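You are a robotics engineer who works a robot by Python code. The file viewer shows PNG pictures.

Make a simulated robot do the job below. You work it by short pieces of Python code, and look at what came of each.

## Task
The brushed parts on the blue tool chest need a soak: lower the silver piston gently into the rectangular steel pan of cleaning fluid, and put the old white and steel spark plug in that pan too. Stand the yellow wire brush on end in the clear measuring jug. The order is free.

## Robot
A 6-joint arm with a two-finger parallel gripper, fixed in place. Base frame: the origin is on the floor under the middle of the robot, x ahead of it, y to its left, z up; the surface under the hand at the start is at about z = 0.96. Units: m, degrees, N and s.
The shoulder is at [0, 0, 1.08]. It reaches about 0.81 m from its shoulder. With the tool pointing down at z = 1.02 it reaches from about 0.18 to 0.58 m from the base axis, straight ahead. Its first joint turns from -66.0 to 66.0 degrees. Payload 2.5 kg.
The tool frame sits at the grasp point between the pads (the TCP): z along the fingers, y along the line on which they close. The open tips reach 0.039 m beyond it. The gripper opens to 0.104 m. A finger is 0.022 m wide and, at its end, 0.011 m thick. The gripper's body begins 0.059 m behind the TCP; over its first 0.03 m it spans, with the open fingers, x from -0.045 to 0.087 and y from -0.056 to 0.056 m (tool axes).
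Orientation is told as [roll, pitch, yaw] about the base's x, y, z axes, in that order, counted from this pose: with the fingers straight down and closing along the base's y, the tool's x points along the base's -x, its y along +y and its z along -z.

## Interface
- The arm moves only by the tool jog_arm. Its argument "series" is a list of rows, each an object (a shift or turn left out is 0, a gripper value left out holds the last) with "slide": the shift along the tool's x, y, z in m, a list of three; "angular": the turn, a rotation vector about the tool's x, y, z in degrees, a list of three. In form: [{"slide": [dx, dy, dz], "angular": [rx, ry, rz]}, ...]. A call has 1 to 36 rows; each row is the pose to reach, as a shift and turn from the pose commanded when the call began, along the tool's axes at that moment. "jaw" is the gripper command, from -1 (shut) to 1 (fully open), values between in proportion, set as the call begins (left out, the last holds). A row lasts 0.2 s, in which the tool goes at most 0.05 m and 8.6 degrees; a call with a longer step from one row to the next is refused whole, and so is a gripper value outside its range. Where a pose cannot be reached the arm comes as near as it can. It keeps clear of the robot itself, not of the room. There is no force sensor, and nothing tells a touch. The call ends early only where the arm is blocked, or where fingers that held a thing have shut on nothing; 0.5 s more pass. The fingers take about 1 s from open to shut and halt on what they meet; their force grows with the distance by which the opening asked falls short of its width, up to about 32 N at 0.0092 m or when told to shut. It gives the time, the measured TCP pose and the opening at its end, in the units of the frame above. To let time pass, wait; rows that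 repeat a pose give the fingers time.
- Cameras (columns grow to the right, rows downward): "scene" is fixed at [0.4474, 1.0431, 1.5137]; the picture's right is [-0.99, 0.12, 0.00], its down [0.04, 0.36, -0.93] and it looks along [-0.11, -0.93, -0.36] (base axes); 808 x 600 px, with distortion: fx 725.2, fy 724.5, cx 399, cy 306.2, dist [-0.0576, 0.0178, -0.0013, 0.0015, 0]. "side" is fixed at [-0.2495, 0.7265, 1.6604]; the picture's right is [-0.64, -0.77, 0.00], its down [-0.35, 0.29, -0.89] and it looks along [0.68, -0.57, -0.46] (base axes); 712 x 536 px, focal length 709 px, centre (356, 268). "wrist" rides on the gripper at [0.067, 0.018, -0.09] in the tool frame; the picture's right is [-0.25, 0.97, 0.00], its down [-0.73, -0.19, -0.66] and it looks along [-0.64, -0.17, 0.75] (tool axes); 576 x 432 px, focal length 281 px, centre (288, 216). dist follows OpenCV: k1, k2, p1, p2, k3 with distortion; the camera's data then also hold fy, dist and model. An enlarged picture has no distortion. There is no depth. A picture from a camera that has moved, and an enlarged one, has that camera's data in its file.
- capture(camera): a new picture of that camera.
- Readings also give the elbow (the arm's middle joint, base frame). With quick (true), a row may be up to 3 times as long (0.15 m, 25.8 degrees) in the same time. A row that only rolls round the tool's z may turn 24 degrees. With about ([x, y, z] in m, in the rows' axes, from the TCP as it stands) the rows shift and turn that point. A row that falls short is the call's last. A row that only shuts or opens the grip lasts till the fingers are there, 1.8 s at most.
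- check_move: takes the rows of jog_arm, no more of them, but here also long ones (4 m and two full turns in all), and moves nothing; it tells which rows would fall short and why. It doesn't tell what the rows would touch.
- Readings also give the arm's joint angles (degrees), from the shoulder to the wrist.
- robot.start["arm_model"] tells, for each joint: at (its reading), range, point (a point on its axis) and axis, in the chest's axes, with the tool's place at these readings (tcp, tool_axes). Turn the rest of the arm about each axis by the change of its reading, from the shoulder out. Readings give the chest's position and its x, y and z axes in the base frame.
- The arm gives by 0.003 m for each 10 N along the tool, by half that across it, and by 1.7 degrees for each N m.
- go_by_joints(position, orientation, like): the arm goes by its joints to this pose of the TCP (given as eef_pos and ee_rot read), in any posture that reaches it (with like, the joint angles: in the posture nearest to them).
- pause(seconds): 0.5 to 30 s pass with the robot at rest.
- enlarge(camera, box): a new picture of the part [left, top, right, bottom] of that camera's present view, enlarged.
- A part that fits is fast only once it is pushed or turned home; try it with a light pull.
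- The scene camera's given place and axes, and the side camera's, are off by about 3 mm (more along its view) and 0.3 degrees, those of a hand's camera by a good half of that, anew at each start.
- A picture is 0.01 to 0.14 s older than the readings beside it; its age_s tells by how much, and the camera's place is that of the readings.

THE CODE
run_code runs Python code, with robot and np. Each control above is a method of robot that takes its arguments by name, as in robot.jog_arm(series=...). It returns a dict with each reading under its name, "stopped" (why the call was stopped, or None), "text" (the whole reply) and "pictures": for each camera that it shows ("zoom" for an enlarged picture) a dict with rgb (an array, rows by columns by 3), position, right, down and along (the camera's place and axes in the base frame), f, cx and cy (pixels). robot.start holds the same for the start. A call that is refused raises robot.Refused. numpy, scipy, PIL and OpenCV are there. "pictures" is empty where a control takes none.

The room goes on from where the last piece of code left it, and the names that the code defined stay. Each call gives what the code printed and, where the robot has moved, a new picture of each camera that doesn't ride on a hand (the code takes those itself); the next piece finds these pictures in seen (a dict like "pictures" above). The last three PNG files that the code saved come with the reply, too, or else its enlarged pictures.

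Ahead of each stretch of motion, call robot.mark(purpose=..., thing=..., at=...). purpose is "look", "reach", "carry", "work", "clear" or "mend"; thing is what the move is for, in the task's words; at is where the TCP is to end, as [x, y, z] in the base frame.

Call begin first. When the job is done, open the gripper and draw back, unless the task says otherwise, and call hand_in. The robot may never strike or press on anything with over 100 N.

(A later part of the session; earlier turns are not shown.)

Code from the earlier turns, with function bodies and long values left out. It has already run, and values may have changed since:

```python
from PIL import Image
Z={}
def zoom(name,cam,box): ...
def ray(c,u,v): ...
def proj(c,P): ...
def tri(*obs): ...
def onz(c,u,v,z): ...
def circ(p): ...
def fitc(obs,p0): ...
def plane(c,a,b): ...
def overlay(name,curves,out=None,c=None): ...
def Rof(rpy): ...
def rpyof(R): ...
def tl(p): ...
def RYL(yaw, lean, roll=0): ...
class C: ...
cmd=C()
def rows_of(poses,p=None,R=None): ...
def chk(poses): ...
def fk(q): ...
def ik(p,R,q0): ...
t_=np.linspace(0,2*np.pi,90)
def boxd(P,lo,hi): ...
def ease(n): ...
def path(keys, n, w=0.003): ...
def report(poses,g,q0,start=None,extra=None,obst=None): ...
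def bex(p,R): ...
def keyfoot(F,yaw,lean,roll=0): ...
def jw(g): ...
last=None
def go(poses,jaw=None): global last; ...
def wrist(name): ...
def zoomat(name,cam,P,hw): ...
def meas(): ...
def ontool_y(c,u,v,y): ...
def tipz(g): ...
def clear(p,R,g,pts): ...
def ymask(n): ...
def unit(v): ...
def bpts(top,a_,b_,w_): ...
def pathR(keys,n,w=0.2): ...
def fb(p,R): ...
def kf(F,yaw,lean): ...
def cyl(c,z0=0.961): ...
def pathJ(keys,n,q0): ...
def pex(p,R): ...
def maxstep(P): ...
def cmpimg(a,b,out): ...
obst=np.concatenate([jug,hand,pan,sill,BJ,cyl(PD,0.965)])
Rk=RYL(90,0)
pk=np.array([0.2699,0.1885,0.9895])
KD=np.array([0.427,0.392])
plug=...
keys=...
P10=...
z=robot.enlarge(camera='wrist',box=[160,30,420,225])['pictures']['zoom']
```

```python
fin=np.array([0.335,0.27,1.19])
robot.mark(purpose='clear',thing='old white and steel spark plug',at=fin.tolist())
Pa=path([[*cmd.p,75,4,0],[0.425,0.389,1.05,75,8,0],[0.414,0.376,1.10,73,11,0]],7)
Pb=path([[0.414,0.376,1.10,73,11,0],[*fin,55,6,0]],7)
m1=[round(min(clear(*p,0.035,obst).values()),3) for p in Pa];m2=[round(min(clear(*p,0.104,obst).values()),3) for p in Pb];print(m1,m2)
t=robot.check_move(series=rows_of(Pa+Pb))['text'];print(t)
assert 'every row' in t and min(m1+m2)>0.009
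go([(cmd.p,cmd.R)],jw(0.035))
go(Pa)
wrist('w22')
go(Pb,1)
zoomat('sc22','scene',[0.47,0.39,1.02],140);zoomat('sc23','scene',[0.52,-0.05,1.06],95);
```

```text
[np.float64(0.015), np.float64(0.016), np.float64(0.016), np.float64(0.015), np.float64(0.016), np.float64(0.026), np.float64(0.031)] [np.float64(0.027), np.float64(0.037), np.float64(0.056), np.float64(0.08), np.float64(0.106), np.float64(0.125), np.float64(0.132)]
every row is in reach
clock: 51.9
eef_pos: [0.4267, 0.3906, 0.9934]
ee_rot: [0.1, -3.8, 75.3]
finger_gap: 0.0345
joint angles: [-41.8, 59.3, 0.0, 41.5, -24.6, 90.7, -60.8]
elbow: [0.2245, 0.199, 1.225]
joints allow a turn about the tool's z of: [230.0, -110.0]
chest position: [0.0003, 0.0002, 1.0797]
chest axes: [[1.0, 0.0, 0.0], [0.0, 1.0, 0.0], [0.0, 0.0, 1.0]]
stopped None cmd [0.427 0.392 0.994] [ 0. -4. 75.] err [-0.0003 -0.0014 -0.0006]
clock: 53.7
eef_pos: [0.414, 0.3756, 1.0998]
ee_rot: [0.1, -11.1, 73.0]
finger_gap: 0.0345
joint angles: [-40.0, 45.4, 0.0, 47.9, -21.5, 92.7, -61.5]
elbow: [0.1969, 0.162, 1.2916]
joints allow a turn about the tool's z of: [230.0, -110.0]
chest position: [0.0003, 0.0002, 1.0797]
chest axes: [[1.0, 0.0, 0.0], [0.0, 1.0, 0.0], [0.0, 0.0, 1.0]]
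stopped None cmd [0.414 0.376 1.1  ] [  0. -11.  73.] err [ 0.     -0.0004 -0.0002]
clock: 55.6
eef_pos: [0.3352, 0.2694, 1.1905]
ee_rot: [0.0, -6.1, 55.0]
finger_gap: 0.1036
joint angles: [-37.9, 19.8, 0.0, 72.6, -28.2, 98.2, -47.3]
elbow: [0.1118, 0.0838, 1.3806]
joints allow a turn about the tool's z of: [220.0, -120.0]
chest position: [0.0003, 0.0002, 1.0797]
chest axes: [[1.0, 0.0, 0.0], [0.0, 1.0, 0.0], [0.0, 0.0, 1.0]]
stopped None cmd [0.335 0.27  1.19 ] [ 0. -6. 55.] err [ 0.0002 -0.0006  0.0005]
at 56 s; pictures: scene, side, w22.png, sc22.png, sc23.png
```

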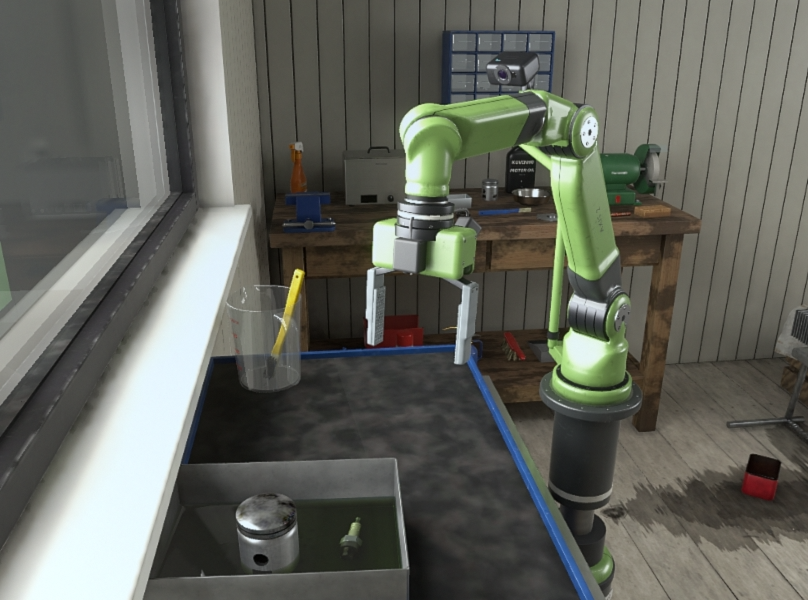

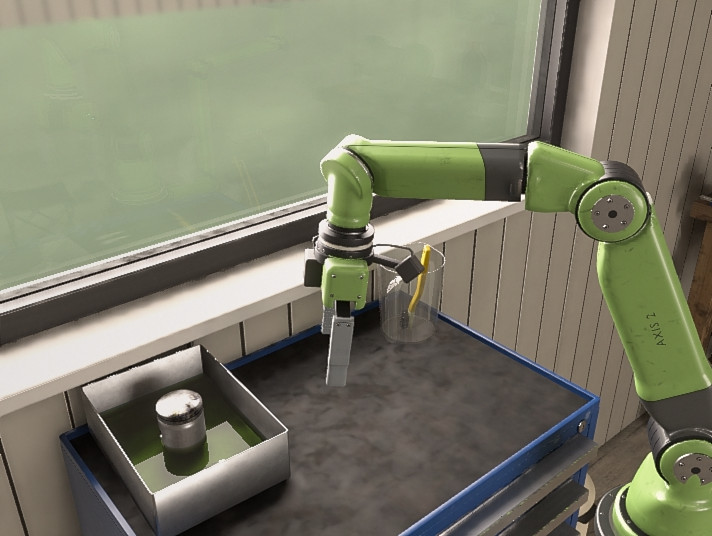

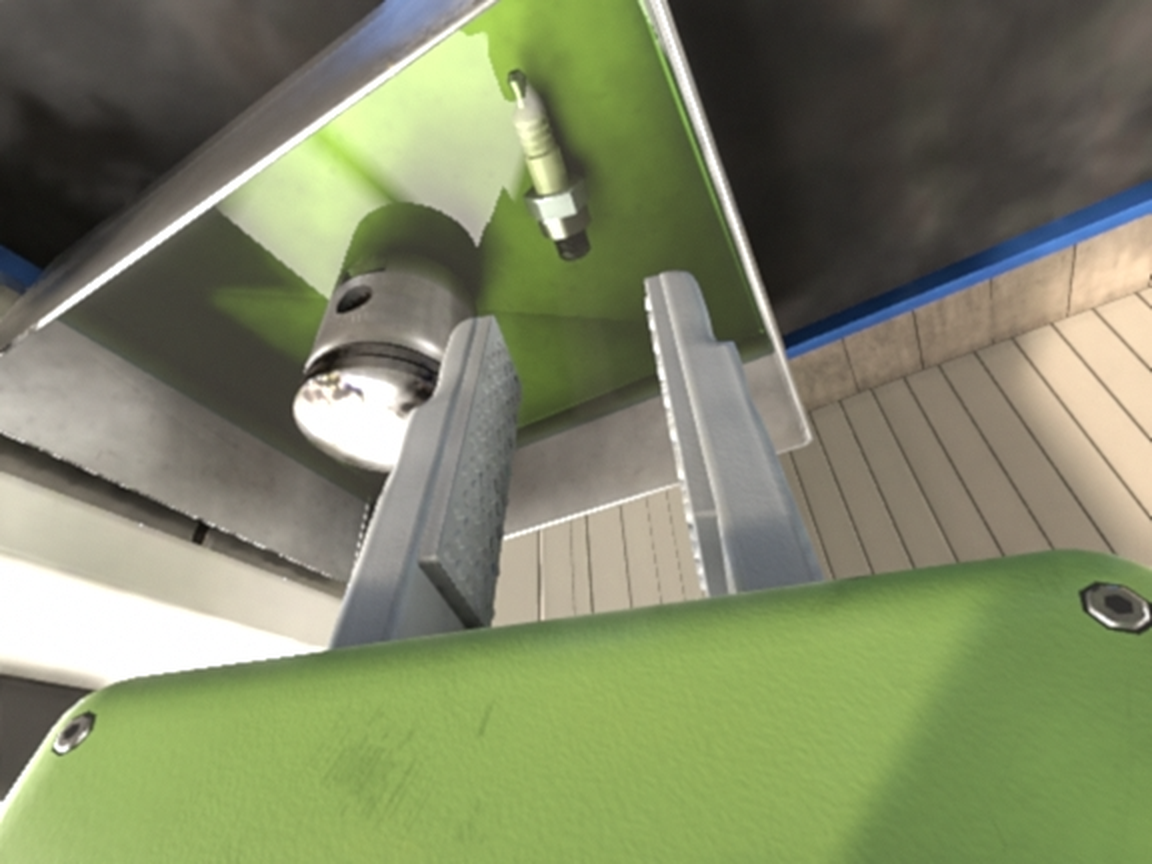

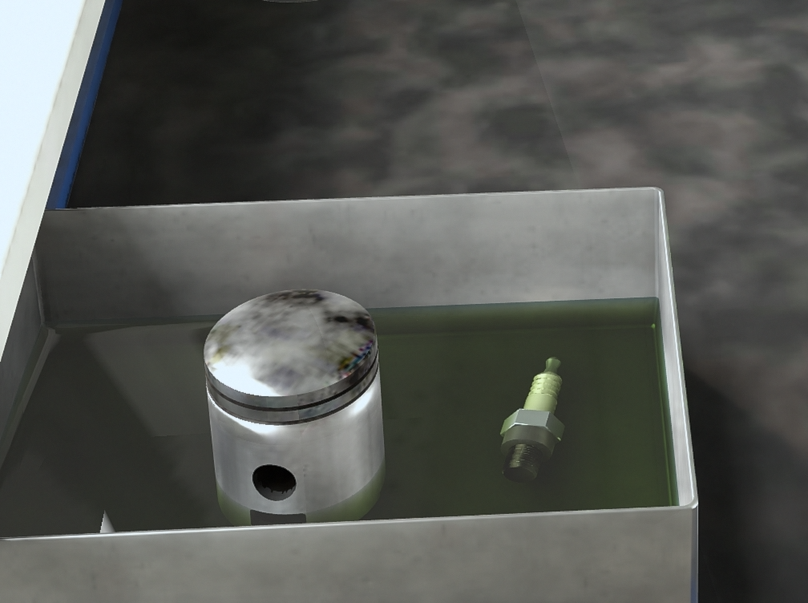

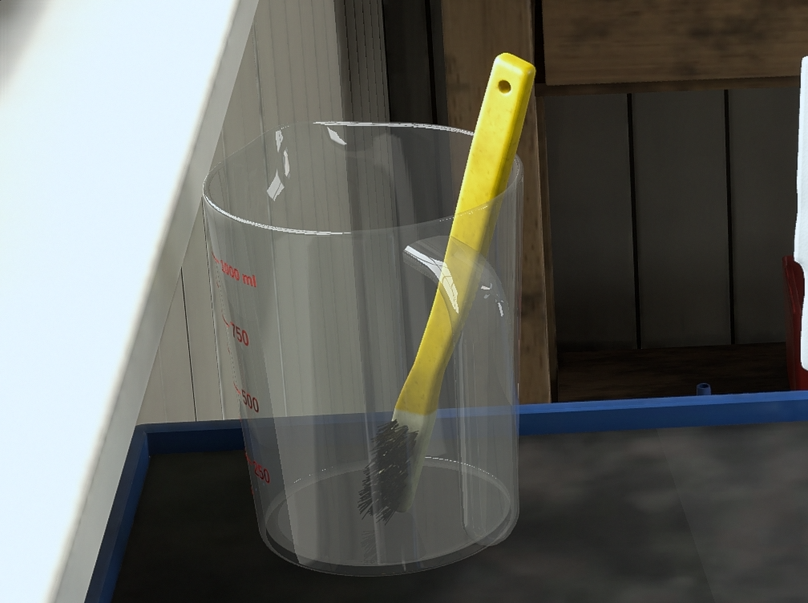

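Request:
hand_in()

```text
Handed in.
```

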